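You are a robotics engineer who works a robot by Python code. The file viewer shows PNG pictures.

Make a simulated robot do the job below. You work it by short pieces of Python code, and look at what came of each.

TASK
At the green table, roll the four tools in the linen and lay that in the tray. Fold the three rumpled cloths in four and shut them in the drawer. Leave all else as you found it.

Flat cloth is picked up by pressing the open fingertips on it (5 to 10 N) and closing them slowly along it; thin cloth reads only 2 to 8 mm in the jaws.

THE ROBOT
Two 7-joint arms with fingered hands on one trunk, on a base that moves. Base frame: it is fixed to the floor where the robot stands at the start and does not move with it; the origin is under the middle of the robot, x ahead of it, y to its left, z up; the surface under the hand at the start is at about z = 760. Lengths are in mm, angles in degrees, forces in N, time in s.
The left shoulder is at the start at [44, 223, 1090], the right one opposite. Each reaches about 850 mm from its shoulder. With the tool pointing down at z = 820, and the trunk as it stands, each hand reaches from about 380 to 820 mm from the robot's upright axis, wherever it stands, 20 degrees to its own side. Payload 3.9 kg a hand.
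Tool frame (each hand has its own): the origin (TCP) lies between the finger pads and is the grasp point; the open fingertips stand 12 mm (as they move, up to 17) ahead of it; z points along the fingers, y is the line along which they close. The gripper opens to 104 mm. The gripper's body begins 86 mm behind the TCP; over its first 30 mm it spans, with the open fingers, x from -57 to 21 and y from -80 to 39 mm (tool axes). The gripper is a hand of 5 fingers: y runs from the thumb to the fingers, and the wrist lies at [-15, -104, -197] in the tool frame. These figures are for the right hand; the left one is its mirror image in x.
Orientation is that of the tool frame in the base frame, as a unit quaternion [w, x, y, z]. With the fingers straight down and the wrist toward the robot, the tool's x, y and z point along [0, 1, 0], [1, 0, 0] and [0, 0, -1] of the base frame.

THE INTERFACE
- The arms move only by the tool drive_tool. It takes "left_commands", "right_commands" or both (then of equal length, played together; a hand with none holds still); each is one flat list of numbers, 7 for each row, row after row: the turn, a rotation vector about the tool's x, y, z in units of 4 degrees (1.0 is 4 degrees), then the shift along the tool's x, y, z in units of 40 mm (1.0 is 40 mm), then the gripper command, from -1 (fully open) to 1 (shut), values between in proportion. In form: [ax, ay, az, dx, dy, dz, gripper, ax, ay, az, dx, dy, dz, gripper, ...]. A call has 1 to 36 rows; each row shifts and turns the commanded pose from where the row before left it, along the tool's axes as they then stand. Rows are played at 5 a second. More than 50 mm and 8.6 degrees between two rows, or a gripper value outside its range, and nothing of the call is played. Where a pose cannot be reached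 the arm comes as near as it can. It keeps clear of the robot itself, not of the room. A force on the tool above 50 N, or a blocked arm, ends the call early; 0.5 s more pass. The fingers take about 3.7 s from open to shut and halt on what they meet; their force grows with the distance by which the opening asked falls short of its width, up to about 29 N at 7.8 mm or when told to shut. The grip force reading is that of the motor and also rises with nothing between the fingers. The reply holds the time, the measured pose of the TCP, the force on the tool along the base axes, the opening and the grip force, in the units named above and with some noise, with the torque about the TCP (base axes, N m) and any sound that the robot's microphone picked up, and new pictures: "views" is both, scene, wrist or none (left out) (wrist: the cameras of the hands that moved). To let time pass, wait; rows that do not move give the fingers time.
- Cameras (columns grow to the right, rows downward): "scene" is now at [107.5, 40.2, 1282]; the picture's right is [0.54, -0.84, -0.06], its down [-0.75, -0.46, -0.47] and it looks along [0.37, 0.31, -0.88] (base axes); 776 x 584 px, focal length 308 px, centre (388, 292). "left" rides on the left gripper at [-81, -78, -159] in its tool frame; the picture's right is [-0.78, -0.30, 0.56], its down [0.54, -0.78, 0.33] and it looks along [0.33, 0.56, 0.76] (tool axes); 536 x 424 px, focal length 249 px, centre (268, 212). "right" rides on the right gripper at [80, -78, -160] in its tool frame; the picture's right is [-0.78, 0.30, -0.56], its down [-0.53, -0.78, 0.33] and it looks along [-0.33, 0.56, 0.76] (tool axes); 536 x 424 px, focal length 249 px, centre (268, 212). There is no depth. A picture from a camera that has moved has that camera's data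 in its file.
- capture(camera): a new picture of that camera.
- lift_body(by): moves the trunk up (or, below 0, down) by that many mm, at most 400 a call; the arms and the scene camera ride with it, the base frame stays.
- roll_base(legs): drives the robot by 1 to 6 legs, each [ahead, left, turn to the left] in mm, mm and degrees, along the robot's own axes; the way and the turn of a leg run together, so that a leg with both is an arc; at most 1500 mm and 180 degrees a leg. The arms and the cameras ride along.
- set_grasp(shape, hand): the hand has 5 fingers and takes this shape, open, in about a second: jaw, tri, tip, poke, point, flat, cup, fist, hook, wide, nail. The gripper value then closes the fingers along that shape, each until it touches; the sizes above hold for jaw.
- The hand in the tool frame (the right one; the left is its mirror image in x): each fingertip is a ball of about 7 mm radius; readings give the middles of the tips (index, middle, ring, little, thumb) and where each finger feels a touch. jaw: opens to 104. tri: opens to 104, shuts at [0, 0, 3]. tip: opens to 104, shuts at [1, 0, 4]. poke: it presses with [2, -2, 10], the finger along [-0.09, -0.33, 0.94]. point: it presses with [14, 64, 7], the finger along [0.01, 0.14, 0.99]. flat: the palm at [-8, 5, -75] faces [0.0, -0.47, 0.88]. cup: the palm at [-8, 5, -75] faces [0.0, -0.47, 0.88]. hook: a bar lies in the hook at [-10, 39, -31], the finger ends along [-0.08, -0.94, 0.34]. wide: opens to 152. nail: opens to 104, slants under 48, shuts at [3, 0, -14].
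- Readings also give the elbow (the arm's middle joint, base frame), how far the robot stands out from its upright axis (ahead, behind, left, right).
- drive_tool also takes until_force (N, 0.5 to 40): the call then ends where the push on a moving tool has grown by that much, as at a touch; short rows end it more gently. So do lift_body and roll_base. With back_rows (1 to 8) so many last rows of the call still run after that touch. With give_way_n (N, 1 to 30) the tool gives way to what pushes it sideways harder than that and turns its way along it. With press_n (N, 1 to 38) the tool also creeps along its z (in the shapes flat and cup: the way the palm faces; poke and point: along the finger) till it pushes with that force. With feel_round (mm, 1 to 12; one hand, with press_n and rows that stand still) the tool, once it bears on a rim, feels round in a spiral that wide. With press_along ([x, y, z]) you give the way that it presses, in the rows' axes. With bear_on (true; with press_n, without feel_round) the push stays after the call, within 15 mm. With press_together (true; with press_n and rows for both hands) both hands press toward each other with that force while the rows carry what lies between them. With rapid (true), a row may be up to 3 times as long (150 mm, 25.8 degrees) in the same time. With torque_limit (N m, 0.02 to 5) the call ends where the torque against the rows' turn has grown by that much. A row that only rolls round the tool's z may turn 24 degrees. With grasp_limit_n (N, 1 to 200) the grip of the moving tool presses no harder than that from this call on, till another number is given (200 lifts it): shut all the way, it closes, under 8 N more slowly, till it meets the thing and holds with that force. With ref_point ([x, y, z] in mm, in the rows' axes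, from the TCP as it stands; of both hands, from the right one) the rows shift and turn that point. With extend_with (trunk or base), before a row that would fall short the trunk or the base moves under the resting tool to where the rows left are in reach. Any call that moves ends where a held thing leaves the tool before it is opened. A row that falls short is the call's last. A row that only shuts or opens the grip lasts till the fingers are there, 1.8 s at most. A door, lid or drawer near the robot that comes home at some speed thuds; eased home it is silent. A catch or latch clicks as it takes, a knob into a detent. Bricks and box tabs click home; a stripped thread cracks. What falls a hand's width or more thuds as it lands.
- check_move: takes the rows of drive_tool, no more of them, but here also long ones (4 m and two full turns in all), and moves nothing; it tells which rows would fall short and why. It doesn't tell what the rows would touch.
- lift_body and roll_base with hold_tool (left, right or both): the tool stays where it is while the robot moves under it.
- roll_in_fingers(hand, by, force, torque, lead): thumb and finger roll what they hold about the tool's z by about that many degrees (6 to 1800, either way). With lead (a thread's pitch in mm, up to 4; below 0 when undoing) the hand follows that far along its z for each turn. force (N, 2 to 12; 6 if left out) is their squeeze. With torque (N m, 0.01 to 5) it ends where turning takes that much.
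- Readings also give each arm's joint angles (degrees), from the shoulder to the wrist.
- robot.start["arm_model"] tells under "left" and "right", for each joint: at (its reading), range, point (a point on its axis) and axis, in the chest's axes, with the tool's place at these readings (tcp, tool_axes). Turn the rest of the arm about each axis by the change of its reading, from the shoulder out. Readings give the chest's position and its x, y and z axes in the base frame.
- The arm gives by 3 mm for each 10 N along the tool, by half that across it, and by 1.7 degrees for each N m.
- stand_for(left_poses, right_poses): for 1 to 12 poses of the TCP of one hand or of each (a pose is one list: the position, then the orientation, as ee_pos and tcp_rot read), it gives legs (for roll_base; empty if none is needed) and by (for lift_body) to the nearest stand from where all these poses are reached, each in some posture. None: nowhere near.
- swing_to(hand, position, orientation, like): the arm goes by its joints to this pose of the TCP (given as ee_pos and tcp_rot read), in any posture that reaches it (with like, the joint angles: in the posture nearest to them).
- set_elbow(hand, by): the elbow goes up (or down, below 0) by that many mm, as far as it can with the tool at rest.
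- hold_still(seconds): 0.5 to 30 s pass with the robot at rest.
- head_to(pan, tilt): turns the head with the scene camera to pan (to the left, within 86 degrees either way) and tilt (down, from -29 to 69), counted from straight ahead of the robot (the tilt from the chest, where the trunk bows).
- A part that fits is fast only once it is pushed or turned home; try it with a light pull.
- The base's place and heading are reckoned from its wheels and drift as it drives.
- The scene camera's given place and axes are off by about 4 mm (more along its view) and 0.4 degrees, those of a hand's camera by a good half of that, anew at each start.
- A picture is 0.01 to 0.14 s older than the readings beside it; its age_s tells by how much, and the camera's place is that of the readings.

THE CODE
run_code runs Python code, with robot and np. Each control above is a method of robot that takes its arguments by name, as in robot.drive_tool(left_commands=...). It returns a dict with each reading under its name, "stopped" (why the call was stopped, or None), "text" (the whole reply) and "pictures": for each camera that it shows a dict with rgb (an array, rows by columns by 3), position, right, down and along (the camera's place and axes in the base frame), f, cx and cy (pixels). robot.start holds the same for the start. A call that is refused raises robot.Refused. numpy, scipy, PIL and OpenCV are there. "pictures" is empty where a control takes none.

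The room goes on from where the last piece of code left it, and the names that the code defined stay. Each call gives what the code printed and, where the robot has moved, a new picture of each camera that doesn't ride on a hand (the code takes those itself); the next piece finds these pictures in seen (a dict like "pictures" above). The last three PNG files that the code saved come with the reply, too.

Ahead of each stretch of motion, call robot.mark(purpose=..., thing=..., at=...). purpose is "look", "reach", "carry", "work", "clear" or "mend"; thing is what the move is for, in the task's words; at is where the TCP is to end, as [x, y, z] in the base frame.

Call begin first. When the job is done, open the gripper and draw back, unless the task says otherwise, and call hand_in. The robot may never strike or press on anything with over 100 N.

Request:
begin()

```text
The code runs in /workdir/runs/start0.
time_s: 0.0
left_ee_pos: [347.9, 262.9, 771.9]
left_tcp_rot: [0.0, 0.707, 0.708, -0.001]
left_contact_force: [0.0, 0.0, 0.0]
left_moment: [0.0, 0.0, 0.0]
left_grip_width: 103.7
left_gripper_force: 0.1
left_shape: jaw
left_fingertips: [[-5.7, 57.8, 3.6], [10.7, 59.5, 3.9], [28.3, 59.9, 0.0], [43.0, 56.9, -18.8], [-0.6, -59.3, 1.5]]
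left_joint angles: [-3.5, 26.5, 3.1, 143.0, 20.1, -93.1, 19.2]
left_elbow: [11.0, 370.0, 799.0]
right_ee_pos: [502.8, -34.8, 877.8]
right_tcp_rot: [0.002, 0.707, 0.707, -0.001]
right_contact_force: [0.0, 0.0, 0.0]
right_moment: [0.0, 0.0, 0.0]
right_grip_width: 103.7
right_gripper_force: 0.1
right_shape: jaw
right_fingertips: [[5.9, 58.3, 3.7], [-11.4, 59.5, 4.3], [-27.5, 59.5, 0.1], [-43.3, 56.4, -18.9], [0.0, -59.3, 1.8]]
right_joint angles: [84.8, 25.2, -79.1, 110.2, -135.2, 93.3, -100.8]
right_elbow: [343.0, -345.0, 1031.0]
trunk travel left (down, up): [-211.0, 181.0]
robot x, y, heading: [3.6, -3.7, -0.1]
stands out: [580.0, 410.0, 440.0, 410.0]
chest position: [4.8, 0.7, 1094.5]
chest axes: [[0.993, -0.0001, -0.1179], [0.0, 1.0, -0.0007], [0.1179, 0.0007, 0.993]]
head pan, tilt: [33.3, 56.1]
at 0 s; pictures: scene
```

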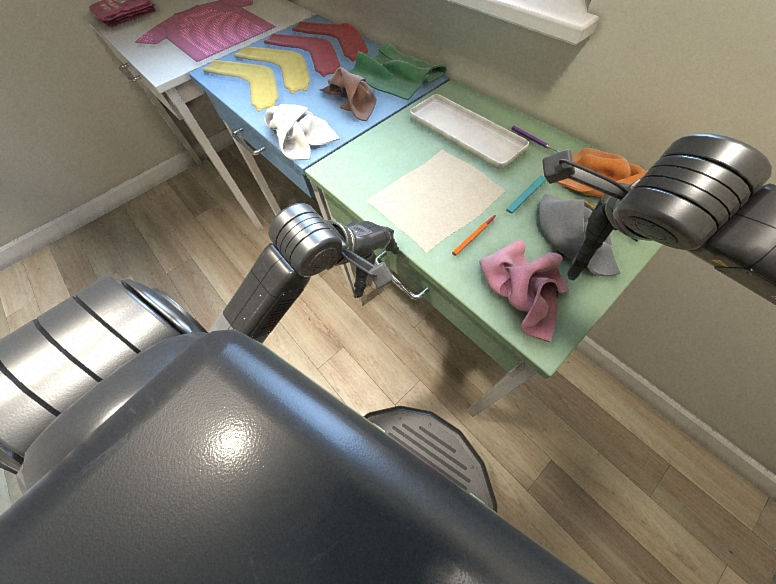

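```python
import numpy as np, cv2, json
from PIL import Image
print(robot.start.keys())
print({k:v for k,v in robot.start.items() if k not in ('pictures','text')})
r=robot.capture(camera='scene')
p=r['pictures']['scene']
print({k:v for k,v in p.items() if k!='rgb'})
Image.fromarray(p['rgb']).crop((290,50,700,400)).resize((1640,1400),Image.LANCZOS).save('a.png')
for c in ('left','right'):
    r=robot.capture(camera=c); q=r['pictures'][c]
    print({k:v for k,v in q.items() if k!='rgb'})
    Image.fromarray(q['rgb']).resize((1072,848),Image.LANCZOS).save(c+'.png')
```

```text
dict_keys(['stopped', 'text', 'time_s', 'left_ee_pos', 'left_tcp_rot', 'left_contact_force', 'left_moment', 'left_grip_width', 'left_gripper_force', 'left_shape', 'left_fingertips', 'left_joint angles', 'left_elbow', 'right_ee_pos', 'right_tcp_rot', 'right_contact_force', 'right_moment', 'right_grip_width', 'right_gripper_force', 'right_shape', 'right_fingertips', 'right_joint angles', 'right_elbow', 'trunk travel left (down, up)', 'robot x, y, heading', 'stands out', 'chest position', 'chest axes', 'head pan, tilt', 'pictures', 'arm_model'])
{'stopped': None, 'time_s': 0.0, 'left_ee_pos': [347.9, 262.9, 771.9], 'left_tcp_rot': [0.0, 0.707, 0.708, -0.001], 'left_contact_force': [0.0, 0.0, 0.0], 'left_moment': [0.0, 0.0, 0.0], 'left_grip_width': 103.7, 'left_gripper_force': 0.1, 'left_shape': 'jaw', 'left_fingertips': [[-5.7, 57.8, 3.6], [10.7, 59.5, 3.9], [28.3, 59.9, 0.0], [43.0, 56.9, -18.8], [-0.6, -59.3, 1.5]], 'left_joint angles': [-3.5, 26.5, 3.1, 143.0, 20.1, -93.1, 19.2], 'left_elbow': [11.0, 370.0, 799.0], 'right_ee_pos': [502.8, -34.8, 877.8], 'right_tcp_rot': [0.002, 0.707, 0.707, -0.001], 'right_contact_force': [0.0, 0.0, 0.0], 'right_moment': [0.0, 0.0, 0.0], 'right_grip_width': 103.7, 'right_gripper_force':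 0.1, 'right_shape': 'jaw', 'right_fingertips': [[5.9, 58.3, 3.7], [-11.4, 59.5, 4.3], [-27.5, 59.5, 0.1], [-43.3, 56.4, -18.9], [0.0, -59.3, 1.8]], 'right_joint angles': [84.8, 25.2, -79.1, 110.2, -135.2, 93.3, -100.8], 'right_elbow': [343.0, -345.0, 1031.0], 'trunk travel left (down, up)': [-211.0, 181.0], 'robot x, y, heading': [3.6, -3.7, -0.1], 'stands out': [580.0, 410.0, 440.0, 410.0], 'chest position': [4.8, 0.7, 1094.5], 'chest axes': [[0.993, -0.0001, -0.1179], [0.0, 1.0, -0.0007], [0.1179, 0.0007, 0.993]], 'head pan, tilt': [33.3, 56.1], 'arm_model': {'left': {'at': [-3.54, 26.55, 3.08, 142.97, 20.08, -93.12, 19.25], 'range': [[-66.0, 170.0], [-23.0, 147.0], [-147.0, 147.0], [2.0, 144.0], [-164.0, 164.0], [-115.0, 115.0], [-172.0, 172.0]], 'point': [[39.2, 152.8, 0.7], [39.2, 222.3, 0.7], [33.8, 266.3, -87.0], [41.2, 369.9, -292.4], [118.9, 344.3, -237.0], [251.5, 276.8, -95.0], [289.4, 276.8, -134.8]], 'axis': [[0.0001, -1.0, -0.0007], [0.9981, 0.0001, -0.061], [0.0546, -0.4476, 0.8926], [0.0265, -0.893, -0.4494], [-0.6447, 0.3283, -0.6904], [-0.2374, -0.9444, -0.2274], [-0.6905, -0.0006, 0.7233]], 'slides': [False, False, False, False, False, False, False], 'tcp': [378.1, 261.9, -278.8], 'tool_axes': [[-0.0011, 1.0, -0.0003], [0.9932, 0.0011, 0.1162], [0.1162, -0.0001, -0.9932]]}, 'right': {'at': [84.78, 25.18, -79.1, 110.18, -135.21, 93.32, -100.81], 'range': [[-66.0, 170.0], [-23.0, 147.0], [-147.0, 147.0], [2.0, 144.0], [-164.0, 164.0], [-115.0, 115.0], [-172.0, 172.0]], 'point': [[39.2, -154.3, 0.4], [39.2, -223.8, 0.4], [127.8, -265.6, -7.7], [343.1, -345.4, -23.4], [372.3, -252.3, -7.5], [392.0, -50.7, 27.5], [430.1, -50.8, -12.1]], 'axis': [[0.0001, -1.0, -0.0007], [-0.0903, 0.0007, -0.9959], [0.9013, -0.4254, -0.082], [0.0085, -0.1718, 0.9851], [0.0957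, 0.9807, 0.1702], [-0.7073, 0.1873, -0.6816], [0.6937, -0.0016, -0.7203]], 'slides': [False, False, False, False, False, False, False], 'tcp': [519.4, -36.0, -155.7], 'tool_axes': [[0.001, 1.0, -0.0013], [0.9927, -0.0008, 0.1205], [0.1205, -0.0014, -0.9927]]}}}
{'position': array([ 107.5,   40.2, 1282. ]), 'right': array([ 0.5445, -0.8363, -0.0641]), 'down': array([-0.7548, -0.4552, -0.4724]), 'along': array([ 0.3659,  0.3056, -0.8791]), 'f': 308.3, 'cx': 388.0, 'cy': 292.0, 'age_s': 0.054}
{'position': array([270.7, 182.6, 932. ]), 'right': array([-0.2966, -0.7775, -0.5546]), 'down': array([-0.7787,  0.533 , -0.3308]), 'along': array([ 0.5527,  0.3337, -0.7636]), 'f': 248.8, 'cx': 268.0, 'cy': 212.0, 'age_s': 0.024}
{'position': array([ 425.2,   46.6, 1036.5]), 'right': array([ 0.2951, -0.7745,  0.5594]), 'down': array([-0.7767, -0.5355, -0.3317]), 'along': array([ 0.5565, -0.3366, -0.7597]), 'f': 248.8, 'cx': 268.0, 'cy': 212.0, 'age_s': 0.045}
at 0 s; pictures: a.png, left.png, right.png
```

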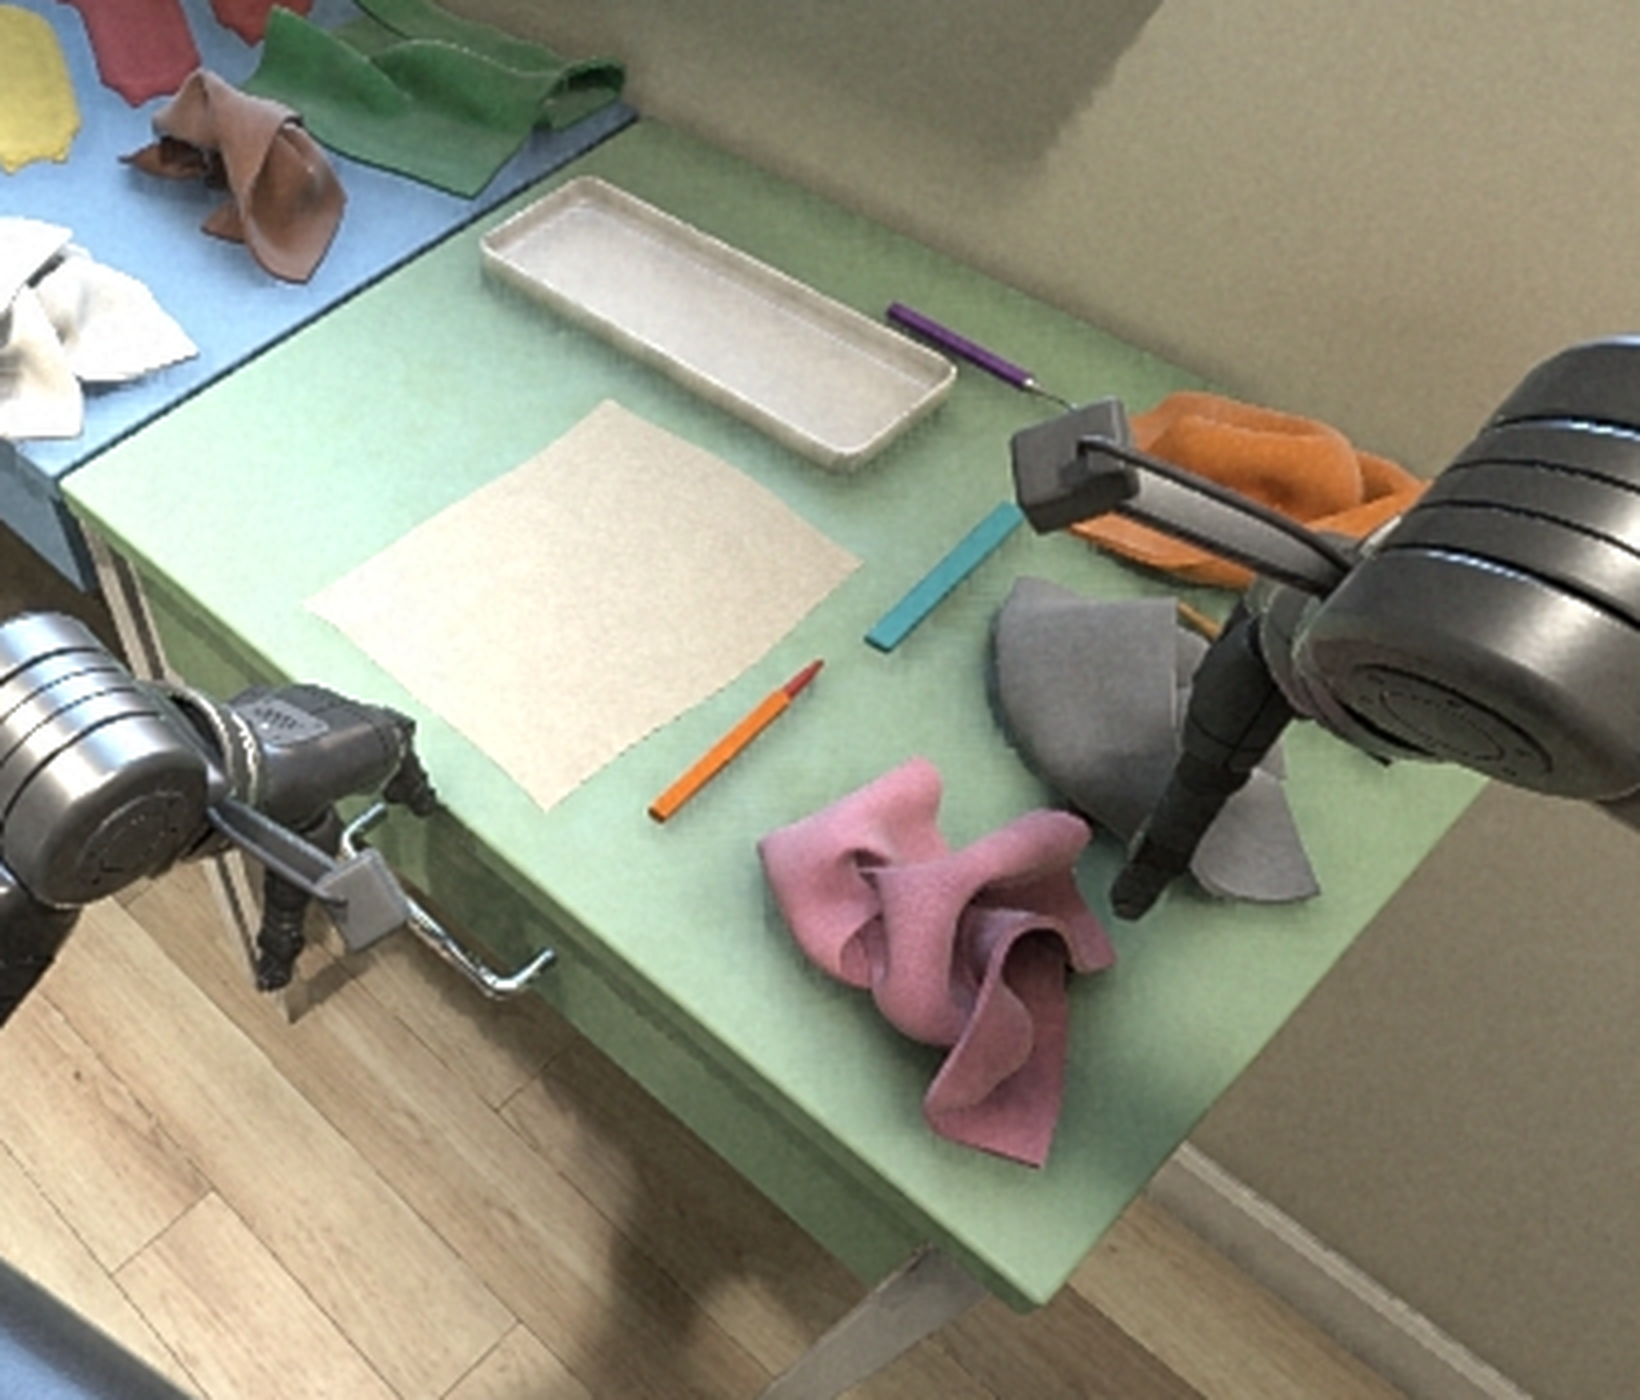

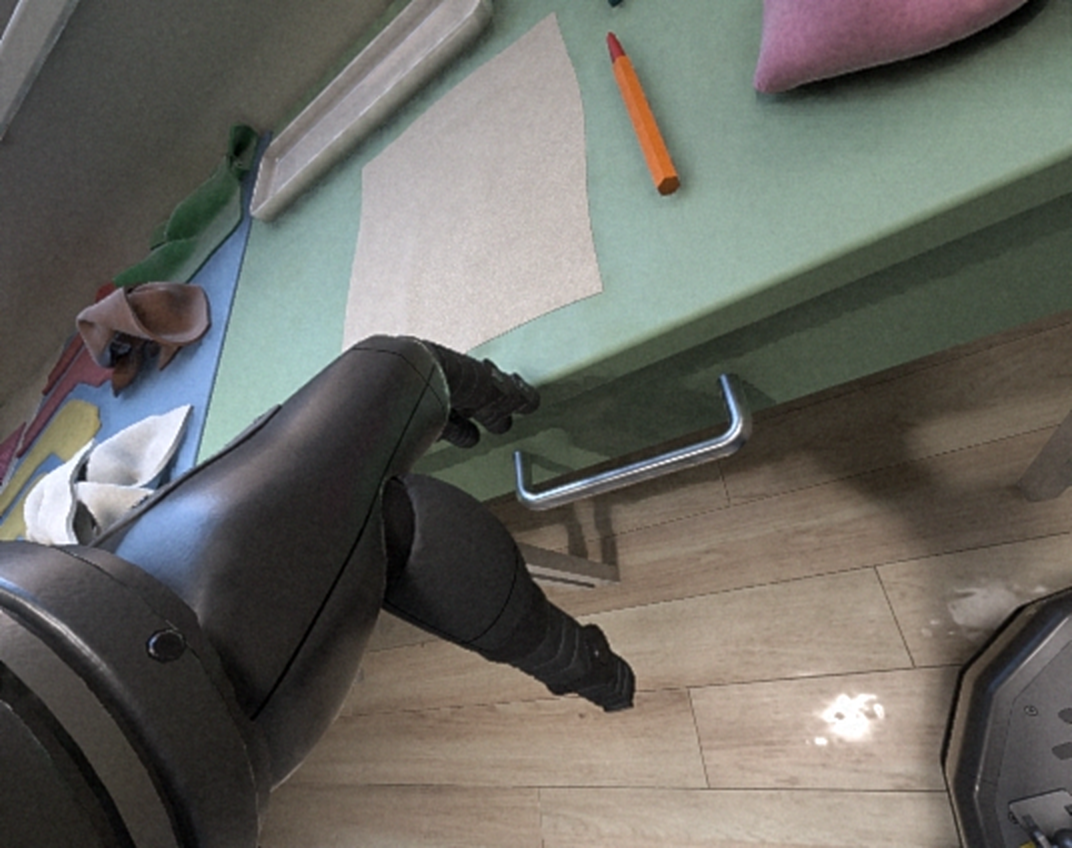

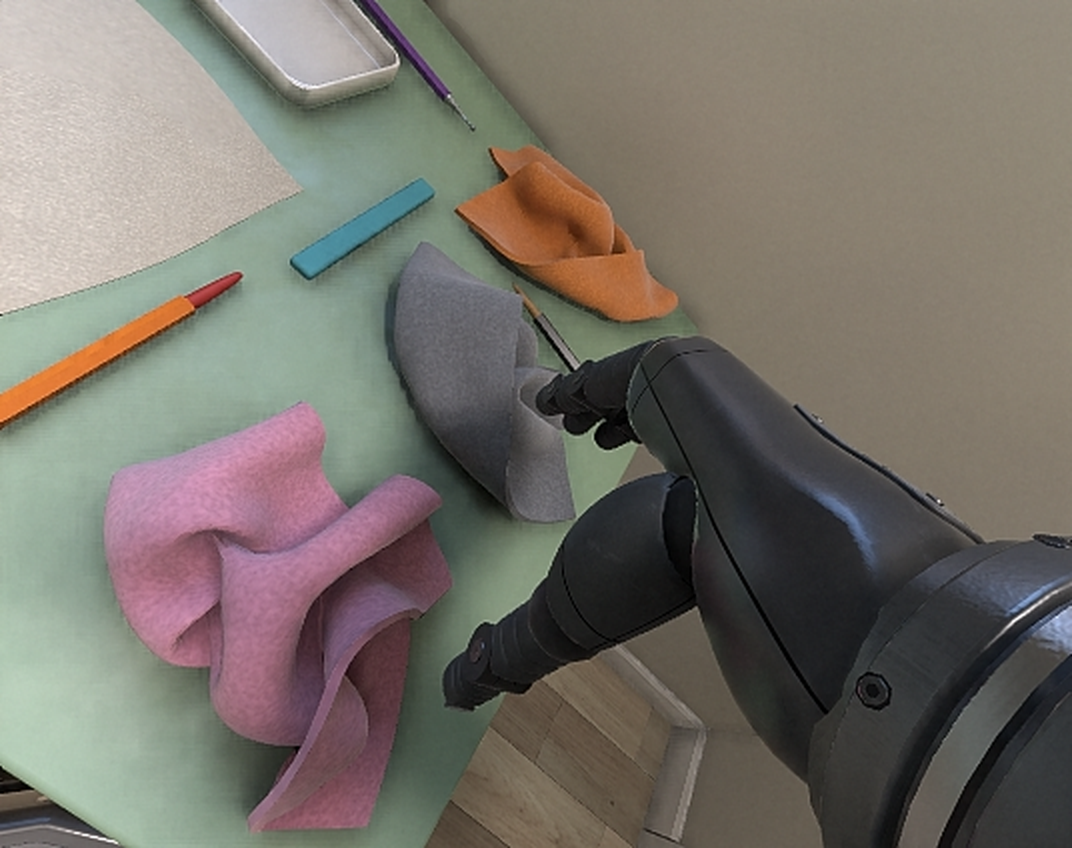

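```python
from scipy.spatial.transform import Rotation as Rot
from PIL import ImageDraw
def ray(p,u,v):
    d=p['along']+p['right']*(u-p['cx'])/p['f']+p['down']*(v-p['cy'])/p['f']
    return np.array(p['position'],float),d/np.linalg.norm(d)
def onz(p,u,v,z):
    o,d=ray(p,u,v); return o+d*(z-o[2])/d[2]
def proj(p,X):
    X=np.asarray(X,float)-p['position']; zz=X@p['along']
    return np.stack([p['cx']+p['f']*(X@p['right'])/zz,p['cy']+p['f']*(X@p['down'])/zz],-1)
def tri(obs):
    A=np.zeros((3,3));b=np.zeros(3)
    for p,u,v in obs:
        o,d=ray(p,u,v);M=np.eye(3)-np.outer(d,d);A+=M;b+=M@o
    X=np.linalg.solve(A,b)
    return X,[np.round(proj(p,X)-[u,v],1) for p,u,v in obs]
def ortho(p,z,xr=(330,930),yr=(-250,700),s=1.6,fn=None,grid=50,pts=None):
    W=int((yr[1]-yr[0])*s);H=int((xr[1]-xr[0])*s)
    ys=yr[1]-(np.arange(W)+0.5)/s; xs=xr[1]-(np.arange(H)+0.5)/s
    Y,X=np.meshgrid(ys,xs)
    P=np.stack([X,Y,np.full_like(X,z)],-1)
    uv=proj(p,P).astype(np.float32)
    zz=(P-p['position'])@p['along']
    uv[zz<1]=-10
    im=cv2.remap(np.ascontiguousarray(p['rgb']),uv[...,0]-0.5,uv[...,1]-0.5,cv2.INTER_CUBIC)
    I=Image.fromarray(im)
    if grid:
        d=ImageDraw.Draw(I,'RGBA')
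        for x in range(int(np.ceil(xr[0]/grid))*grid,int(xr[1])+1,grid):
            v=(xr[1]-x)*s; d.line([(0,v),(W,v)],fill=(0,0,0,55)); d.text((2,v+1),str(x),fill=(255,255,0,255))
        for y in range(int(np.ceil(yr[0]/grid))*grid,int(yr[1])+1,grid):
            u=(yr[1]-y)*s; d.line([(u,0),(u,H)],fill=(0,0,0,55)); d.text((u+2,2),str(y),fill=(255,255,0,255))
    if pts is not None:
        d=ImageDraw.Draw(I,'RGBA')
        for q in pts:
            u=(yr[1]-q[1])*s;v=(xr[1]-q[0])*s
            d.ellipse([u-3,v-3,u+3,v+3],outline=(255,0,0,255))
    if fn: I.save(fn)
    return I
def cap(c): return robot.capture(camera=c)['pictures'][c]
def capavg(c,n=4):
    ps=[cap(c) for _ in range(n)]
    p=dict(ps[-1]); p['rgb']=np.mean([q['rgb'].astype(float) for q in ps],0).round().astype(np.uint8); return p
S0=capavg('scene');L0=capavg('left');R0=capavg('right')
ortho(S0,760,fn='a.png');ortho(L0,760,fn='b.png');ortho(R0,760,fn='c.png')
```

```text
at 0 s; pictures: a.png, b.png, c.png
```

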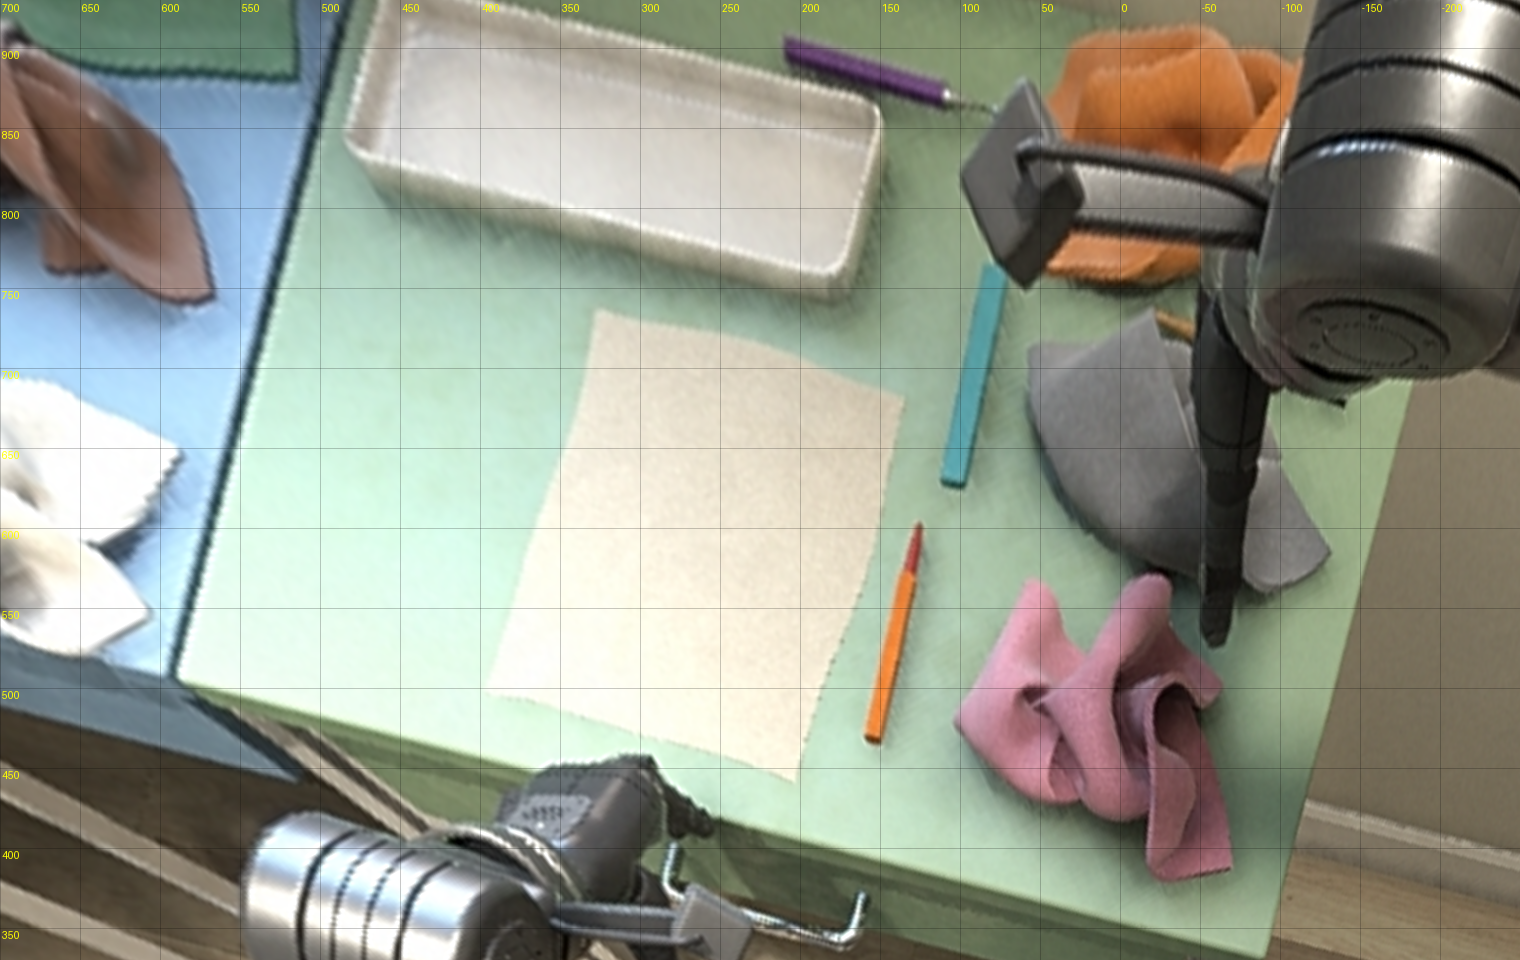

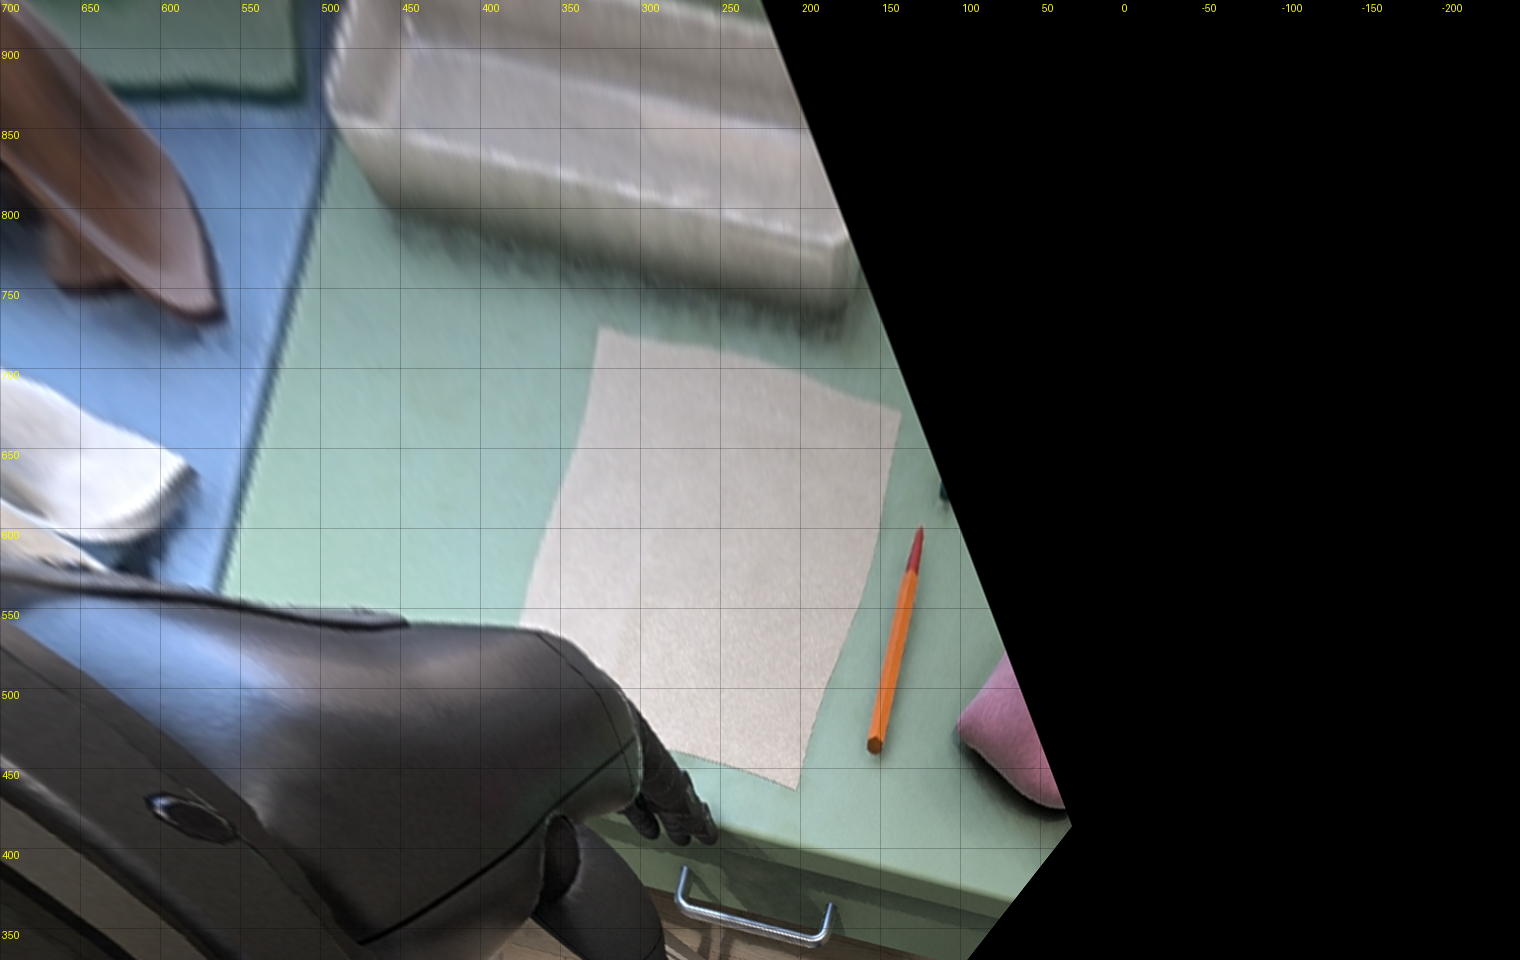

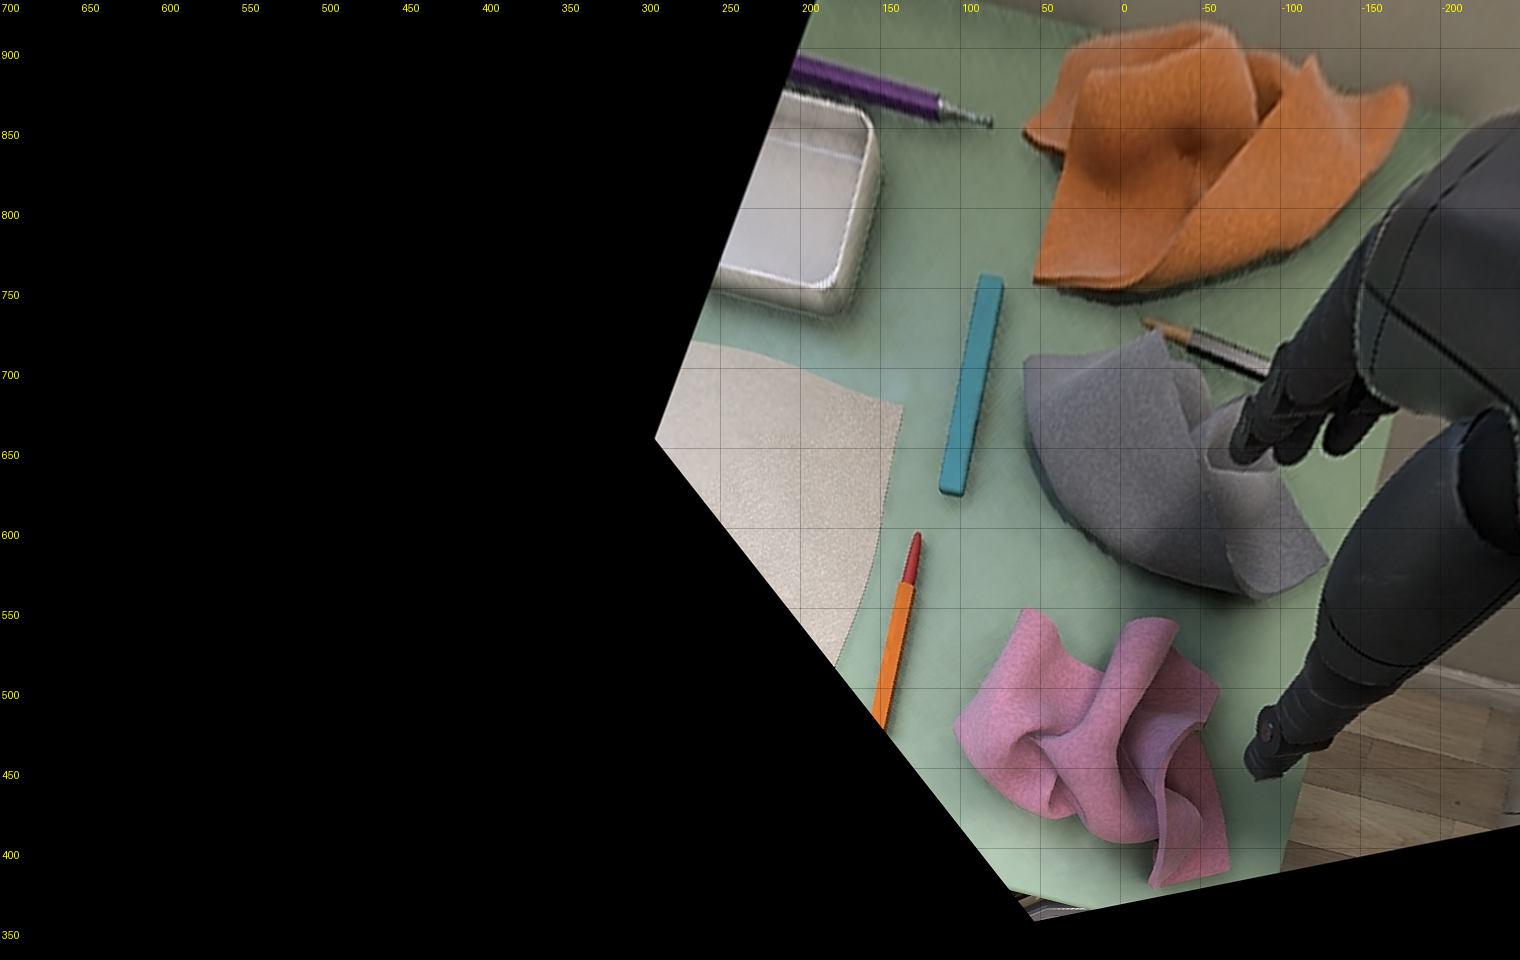

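```python
def crop(p,box,k,fn,step=10):
    I=Image.fromarray(p['rgb']).crop(box).resize(((box[2]-box[0])*k,(box[3]-box[1])*k),Image.BICUBIC)
    d=ImageDraw.Draw(I,'RGBA')
    if step:
        for u in range((box[0]//step+1)*step,box[2],step):
            x=(u-box[0])*k; d.line([(x,0),(x,8)],fill=(255,255,0,255)); 
            if u%(2*step)==0: d.text((x-8,9),str(u),fill=(255,255,0,255))
        for v in range((box[1]//step+1)*step,box[3],step):
            y=(v-box[1])*k; d.line([(0,y),(8,y)],fill=(255,255,0,255))
            if v%(2*step)==0: d.text((10,y-5),str(v),fill=(255,255,0,255))
    I.save(fn); return I
# features (pixel-edge coordinates)
def s4(x,y): return (S0,290+x/4,50+y/4)
def l2(x,y): return (L0,x/2,y/2)
def r2(x,y): return (R0,x/2,y/2)
print('linen far right',tri([s4(864,566),l2(555,12),r2(304,190)]))
print('linen far right LR',tri([l2(555,12),r2(304,190)]))
print('linen near right',tri([s4(547,812),l2(603,291)]))
print('linen far left',tri([s4(611,399),l2(363,168)]))
print('pen tip',tri([s4(822,661),l2(610,33),r2(243,275)]))
print('handle root R',tri([s4(551,956),l2(724,377)]))
print('handle root L',tri([s4(383,808),l2(518,453)]))
print('handle bend R',tri([s4(503,992),l2(738,440)]))
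print('tray rim near right',tri([s4(845,457),r2(308,92)]))
print('tray rim far right',tri([s4(954,372),r2(397,58)]))
print('tray rim near left',tri([s4(483,245),l2(256,210)]))
crop(S0,(330,380,560,584),5,'a.png')
```

```text
linen far right (array([680.74813577, 135.15376213, 756.1157012 ]), [array([-0.8,  0.5]), array([-0.3, -0.5]), array([1.3, 0.1])])
linen far right LR (array([678.83484309, 135.69820631, 756.4942991 ]), [array([-0.3,  0. ]), array([0.2, 0.4])])
linen near right (array([446.9028973 , 204.75862341, 750.17070214]), [array([0.3, 0.7]), array([-1.5, -0.1])])
linen far left (array([748.05599409, 330.92438157, 750.83142698]), [array([-0.2, -0.1]), array([ 0.3, -0.2])])
pen tip (array([597.36969895, 124.28455294, 762.24736452]), [array([-0.5,  1.1]), array([-0.5, -0.7]), array([ 0.8, -1. ])])
handle root R (array([413.39069141, 179.81621106, 671.804418  ]), [array([-0.1,  0.2]), array([-0.3, -0.4])])
handle root L (array([464.77453009, 329.02773076, 646.56360546]), [array([-0.2, -0. ]), array([ 0.3, -0.3])])
handle bend R (array([378.6308692 , 191.4723728 , 671.91381868]), [array([-0.5,  0.6]), array([-0.7, -1.6])])
tray rim near right (array([752.85455723, 177.4918796 , 761.0947776 ]), [array([-0.2,  0.6]), array([ 0.3, -1. ])])
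tray rim far right (array([799.02559383, 143.28123631, 798.85685161]), [array([-0.8,  0.9]), array([ 1.4, -1. ])])
tray rim near left (array([823.8675823 , 469.10620935, 769.90131412]), [array([0.7, 0.2]), array([-0.7,  0.7])])
at 0 s; pictures: a.png
```

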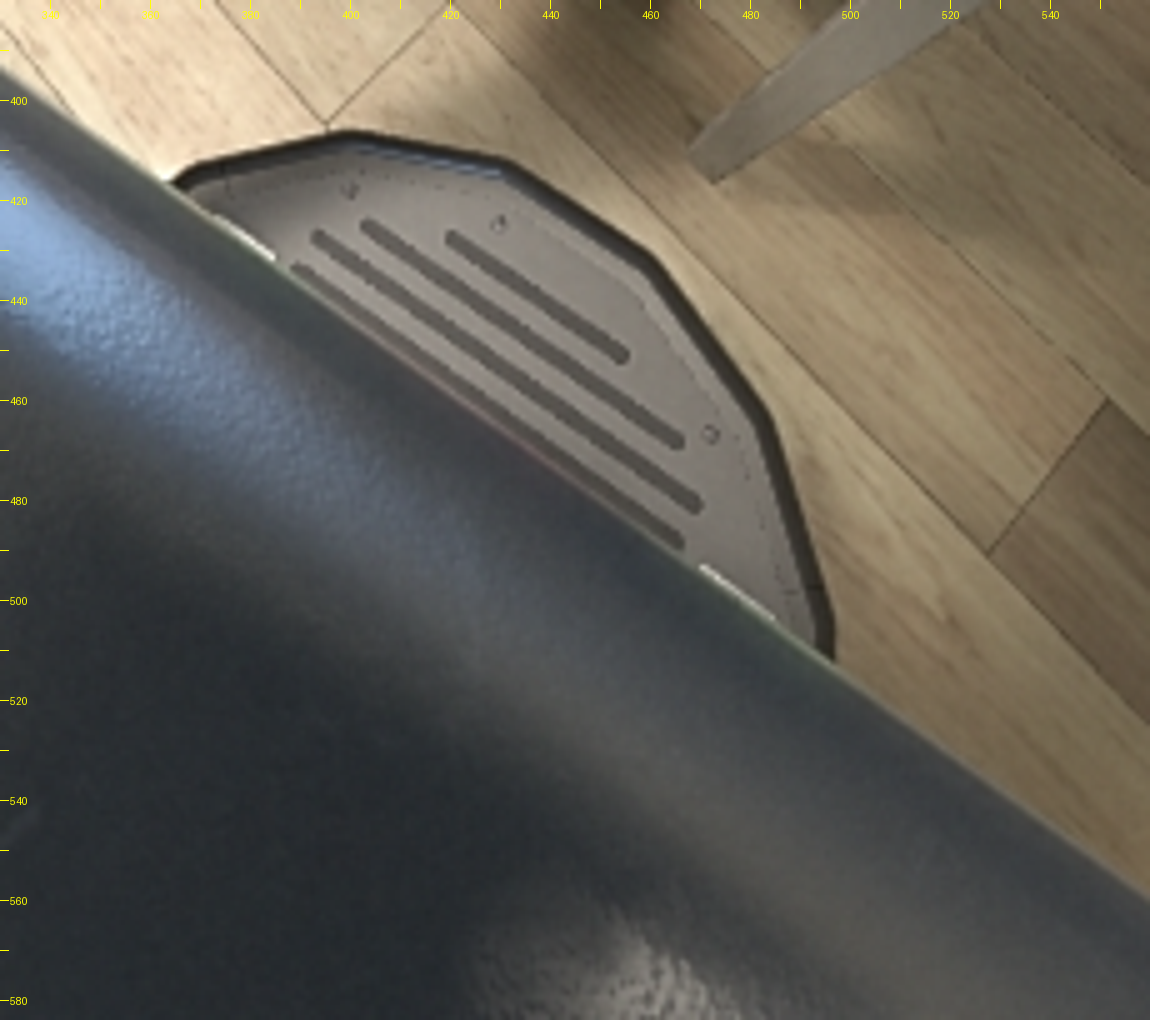

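```python
from scipy.optimize import least_squares
from scipy.spatial.transform import Slerp
print('leg foot',onz(S0,470,414,0),' base front',[onz(S0,460,432,z).round() for z in (100,200,300)])
print('base corner',tri([(S0,399,406),l2(958,660)]),tri([(S0,431,412),l2(1017,607)]))
AM=robot.start['arm_model']
def fk(h,q,full=False):
    m=AM[h]; R=np.eye(3); t=np.zeros(3); pts=[]
    for i in range(7):
        a=np.array(m['axis'][i]);a=a/np.linalg.norm(a);p=np.array(m['point'][i])
        pts.append(R@p+t)
        Ri=Rot.from_rotvec(a*np.radians(q[i]-m['at'][i])).as_matrix()
        t=R@(p-Ri@p)+t; R=R@Ri
    P=R@np.array(m['tcp'])+t; A=R@np.array(m['tool_axes']).T
    return (P,A,np.array(pts)) if full else (P,A)
def q2R(q): return Rot.from_quat([q[1],q[2],q[3],q[0]]).as_matrix()
def R2q(R): q=Rot.from_matrix(R).as_quat(); return [q[3],q[0],q[1],q[2]]
RD=np.array([[0,1,0],[1,0,0],[0,0,-1.]]).T
def Rz(a): return Rot.from_euler('z',a,degrees=True).as_matrix()
def Ry(a): return Rot.from_euler('y',a,degrees=True).as_matrix()
def Rx(a): return Rot.from_euler('x',a,degrees=True).as_matrix()
# table frame
TA=-14.3; TO=np.array([418.,250.,0.])
def T2B(p): return TO+Rz(TA)@np.asarray(p,float)
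def B2T(p): return (np.asarray(p,float)-TO)@Rz(TA)
def ori(yaw=0,pitch=0,roll=0):
    # yaw about vertical (table frame); pitch>0: fingers point ahead (along tool y); roll about the closing line
    return Rz(TA+yaw)@Ry(-pitch)@Rx(roll)@RD
def pose(u,v,z,yaw=0,pitch=0,roll=0): return list(T2B([u,v,z]))+R2q(ori(yaw,pitch,roll))
for nm,rp,lp in [('stylus',[pose(469,10,765)],None),('brush',[pose(358,-245,765)],None),('pen',[pose(137,-79,765,90)],None),
   ('all',[pose(469,10,765),pose(358,-245,765),pose(137,-79,765,90),pose(302,-85,765,90),pose(120,56,765),pose(45,0,765,30)],[pose(45,110,765,-30),pose(275,110,765,-30)])]:
    try:
        print(nm,robot.stand_for(right_poses=rp) if lp is None else robot.stand_for(right_poses=rp,left_poses=lp))
    except Exception as e: print(nm,e)
```

```text
leg foot [358.47609069 -74.57386104   0.        ]  base front [array([268., -63., 100.]), array([254., -54., 200.]), array([241., -45., 300.])]
base corner (array([226.60816163, 148.2424032 , 160.21911221]), [array([ 2.5, -0.6]), array([-0.7,  4. ])]) (array([262.42771603,  55.63329137, 137.23309999]), [array([-1.2,  0.4]), array([ 0.3, -1.9])])
stylus {'stopped': None, 'text': 'legs: [[225.0, 225.0, 0.0]]\nby: -100.0', 'legs': [[225.0, 225.0, 0.0]], 'by': -100.0, 'pictures': {}}
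brush {'stopped': None, 'text': 'legs: []\nby: -200.0', 'legs': [], 'by': -200.0, 'pictures': {}}
pen {'stopped': None, 'text': 'legs: []\nby: -100.0', 'legs': [], 'by': -100.0, 'pictures': {}}
all {'stopped': None, 'text': 'legs: [[150.0, 150.0, 0.0], [0.0, 0.0, 15.0]]\nby: -100.0', 'legs': [[150.0, 150.0, 0.0], [0.0, 0.0, 15.0]], 'by': -100.0, 'pictures': {}}
at 0 s; pictures: scene
```

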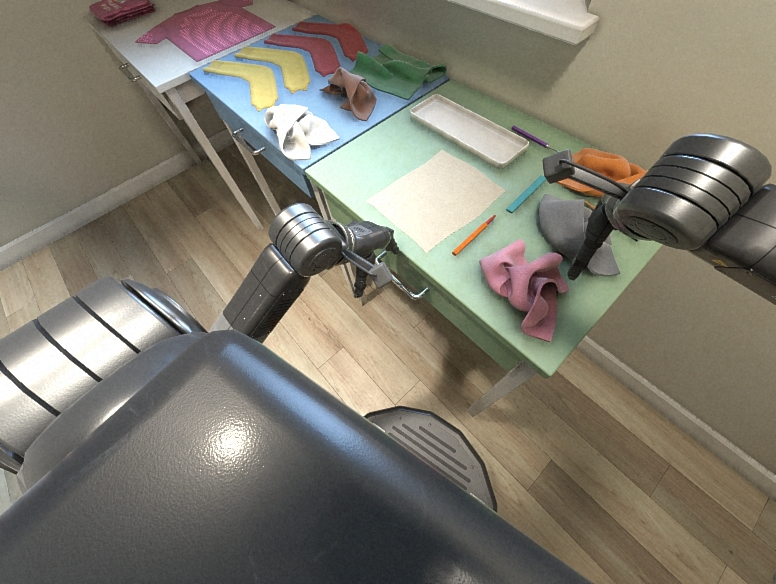

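```python
st=dict(robot.start)
def chest(s=None):
    s=s or st; return np.array(s['chest position']),np.array(s['chest axes']).T
for h in ('left','right'):
    P,A=fk(h,st[h+'_joint angles']); c,C=chest(); print(h,c+C@P,st[h+'_ee_pos'])
rng=np.random.default_rng(0)
def ik(h,P,R,cC=None,q0=None,w=0.002):
    c,C=cC or chest(); Pl=C.T@(np.asarray(P)-c); Rl=C.T@R
    lim=np.array(AM[h]['range']); q0=np.clip(np.array(q0,float),lim[:,0]+.5,lim[:,1]-.5)
    def f(q):
        p,a=fk(h,q); return np.r_[p-Pl,Rot.from_matrix(a@Rl.T).as_rotvec()*200,w*(q-q0)]
    s=least_squares(f,q0,bounds=(lim[:,0],lim[:,1]),max_nfev=60)
    return s.x,np.linalg.norm(s.fun[:6])
def standchest(u,v,yaw=0,bow=6.8,dx=1,z=1094.5):
    R=Rz(TA+yaw); return T2B([u,v,0])+R@np.array([dx,0,z]),R@Ry(bow)
for su in (-340,-290):
  cC=standchest(su,0)
  print('stand',su)
  for nm,h,a in [('stylus','right',(469,10,765,0,0)),('stylus p20','right',(469,10,765,0,20)),('brush','right',(358,-245,765,0,0)),('pen','right',(137,-79,765,90,0)),('bar','right',(302,-85,765,90,0)),
     ('penL','left',(137,-79,765,-90,0)),('barL','left',(302,-85,765,-90,0)),('place','right',(120,56,765,0,0)),('placeL','left',(120,56,765,0,0)),('edgeR','right',(45,0,765,30,0)),('edgeL','left',(45,110,765,-30,0)),('farR','right',(275,0,765,30,0)),('tray','left',(390,165,780,0,0))]:
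    q,e=ik(h,T2B(a[:3]),ori(*a[3:]),cC,st[h+'_joint angles'])
    print(' ',nm,q.round(),round(e,1))
```

```text
left [347.65018901 262.10704109 773.29664087] [347.9, 262.9, 771.9]
right [502.22649568 -35.48321249 878.84200488] [502.8, -34.8, 877.8]
stand -340
  stylus [  83.  -14.  -78.    7. -130.   35. -145.] 62.7
  stylus p20 [  78.  -15.  -74.    7. -161.   24. -122.] 30.6
  brush [  76.   31.  -74.   58. -127.   53. -147.] 0.0
  pen [ 118.   24. -147.  107. -106.    1. -172.] 52.8
  bar [  94.    7. -147.   29. -164.  -63. -105.] 36.5
  penL [ 56.   6. -50.  80.  64. -79. -38.] 0.0
  barL [ 83. -15. -72.   7. 104. -64. -79.] 21.0
  place [  74.   10.  -90.  101. -149.   91.  -90.] 0.0
  placeL [ 32.  10. -40. 115.   0. -99.  41.] 0.0
  edgeR [  73.   30.  -93.  124. -149.   75. -110.] 0.0
  edgeL [ 15.  17. -21. 132.  21. -93.   5.] 0.0
  farR [  78.   17.  -82.   72. -126.   53. -149.] 0.0
  tray [ 67.   7. -30.  45.  20. -64.  17.] 0.0
stand -290
  stylus [  83.  -16.  -72.    7. -134.   42. -146.] 25.8
  stylus p20 [  79.   -7.  -91.   28. -154.   38. -110.] 0.0
  brush [  75.   40.  -77.   76. -131.   56. -136.] 0.0
  pen [ 119.   26. -147.  113. -107.    3. -172.] 37.5
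  bar [ 104.   15. -147.   57. -164.  -47. -109.] 34.9
  penL [ 45.   4. -43.  92.  54. -87. -35.] 0.0
  barL [ 73.  -8. -48.  33.  72. -73. -64.] 0.0
  place [  73.   10.  -92.  110. -151.   98.  -84.] 0.0
  placeL [  24.   10.  -40.  124.   -6. -103.   40.] 0.0
  edgeR [  71.   29.  -96.  132. -154.   82. -104.] 0.0
  edgeL [  7.  19. -23. 140.  18. -94.   7.] 0.0
  farR [  77.   22.  -85.   86. -132.   57. -138.] 0.0
  tray [ 55.   7. -21.  66.  11. -75.  16.] 0.0
at 0 s; pictures: none, as the robot has not moved
```

```python
ql=st['left_joint angles']
print(fk('right',ql)[0],fk('left',ql)[0]); print(fk('right',ql)[1].round(2))
seed=[32,15,-30,110,10,-90,30]
for su,sv in ((-275,-100),(-275,-60)):
  cC=standchest(su,sv); print('stand',su,sv)
  for nm,h,a in [('stylus','left',(469,5,752,0,0)),('stylusR','right',(469,5,752,0,0)),('brush','right',(358,-245,752,0,0)),('penR','right',(137,-79,752,90,0)),('barR','right',(302,-85,752,90,0)),
     ('penL','left',(137,-79,752,-90,0)),('barL','left',(302,-85,752,-90,0)),('place','right',(120,56,752,0,0)),('placeL','left',(100,56,752,0,0)),('placeL hi','left',(100,56,830,0,0))]:
    q,e=ik(h,T2B(a[:3]),ori(*a[3:]),cC,seed)
    P,A,pts=fk(h,q,True)
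    print(' ',nm,q.round(),round(e,1),'elbow',B2T(cC[0]+cC[1]@pts[3]).round())
# sill
crop(S0,(400,0,640,130),5,'a.png')
```

```text
[ 378.3043202  -262.60233002 -278.77763215] [ 378.31765969  261.63972844 -278.36511505]
[[ 0.    0.99  0.12]
 [ 1.   -0.    0.  ]
 [ 0.    0.12 -0.99]]
stand -275 -100
  stylus [ 73.  -5. -22.  24.   8. -53.  17.] 0.0 elbow [ 70.  85. 974.]
  stylusR [ 81. -23. -83.   7.  48. -40.  46.] 46.5 elbow [  49. -178. 1014.]
  brush [ 48.  11. -28.  79.  12. -77.  25.] 0.0 elbow [ -10. -378.  858.]
  penR [ 41.  13. -41. 100.  58. -87. -37.] 0.0 elbow [ -42. -384.  831.]
  barR [ 62.   1. -37.  51.  63. -82. -63.] 0.0 elbow [  45. -319.  919.]
  penL [ 38.  17. -36. 103.  61. -89. -40.] 0.0 elbow [-57. 209. 829.]
  barL [ 62.   6. -38.  54.  67. -82. -63.] 0.0 elbow [ 42. 143. 916.]
  place [  50.  -10.  -74.   93.    3. -104.   75.] 0.0 elbow [ -14. -247.  860.]
  placeL [ 17.  32. -35. 136.   8. -95.  46.] 0.0 elbow [-169.  287.  815.]
  placeL hi [  31.   32.  -34.  142.   19. -111.   50.] 0.0 elbow [-103.  287.  839.]
stand -275 -60
  stylus [ 80. -12. -13.   7.  -2. -45.  20.] 0.7 elbow [  76.   88. 1017.]
  stylusR [ 81. -20. -81.   7.  49. -41.  42.] 33.1 elbow [  56. -152. 1014.]
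  brush [ 47.  15. -25.  80.  15. -76.  22.] 0.0 elbow [ -17. -362.  858.]
  penR [ 38.  17. -37. 103.  61. -89. -40.] 0.0 elbow [ -56. -368.  829.]
  barR [ 62.   7. -38.  55.  68. -83. -63.] 0.0 elbow [  42. -311.  916.]
  penL [ 40.  13. -41. 100.  58. -87. -37.] 0.0 elbow [-44. 224. 831.]
  barL [ 63.  -0. -36.  50.  62. -81. -62.] 0.0 elbow [ 45. 150. 920.]
  place [  43.   -5.  -68.  101.   -3. -105.   68.] 0.0 elbow [ -37. -234.  833.]
  placeL [  21.   26.  -41.  134.    3. -100.   48.] 0.0 elbow [-148.  294.  803.]
  placeL hi [  38.   28.  -44.  140.   16. -114.   56.] 0.0 elbow [-71. 303. 844.]
at 0 s; pictures: a.png
```

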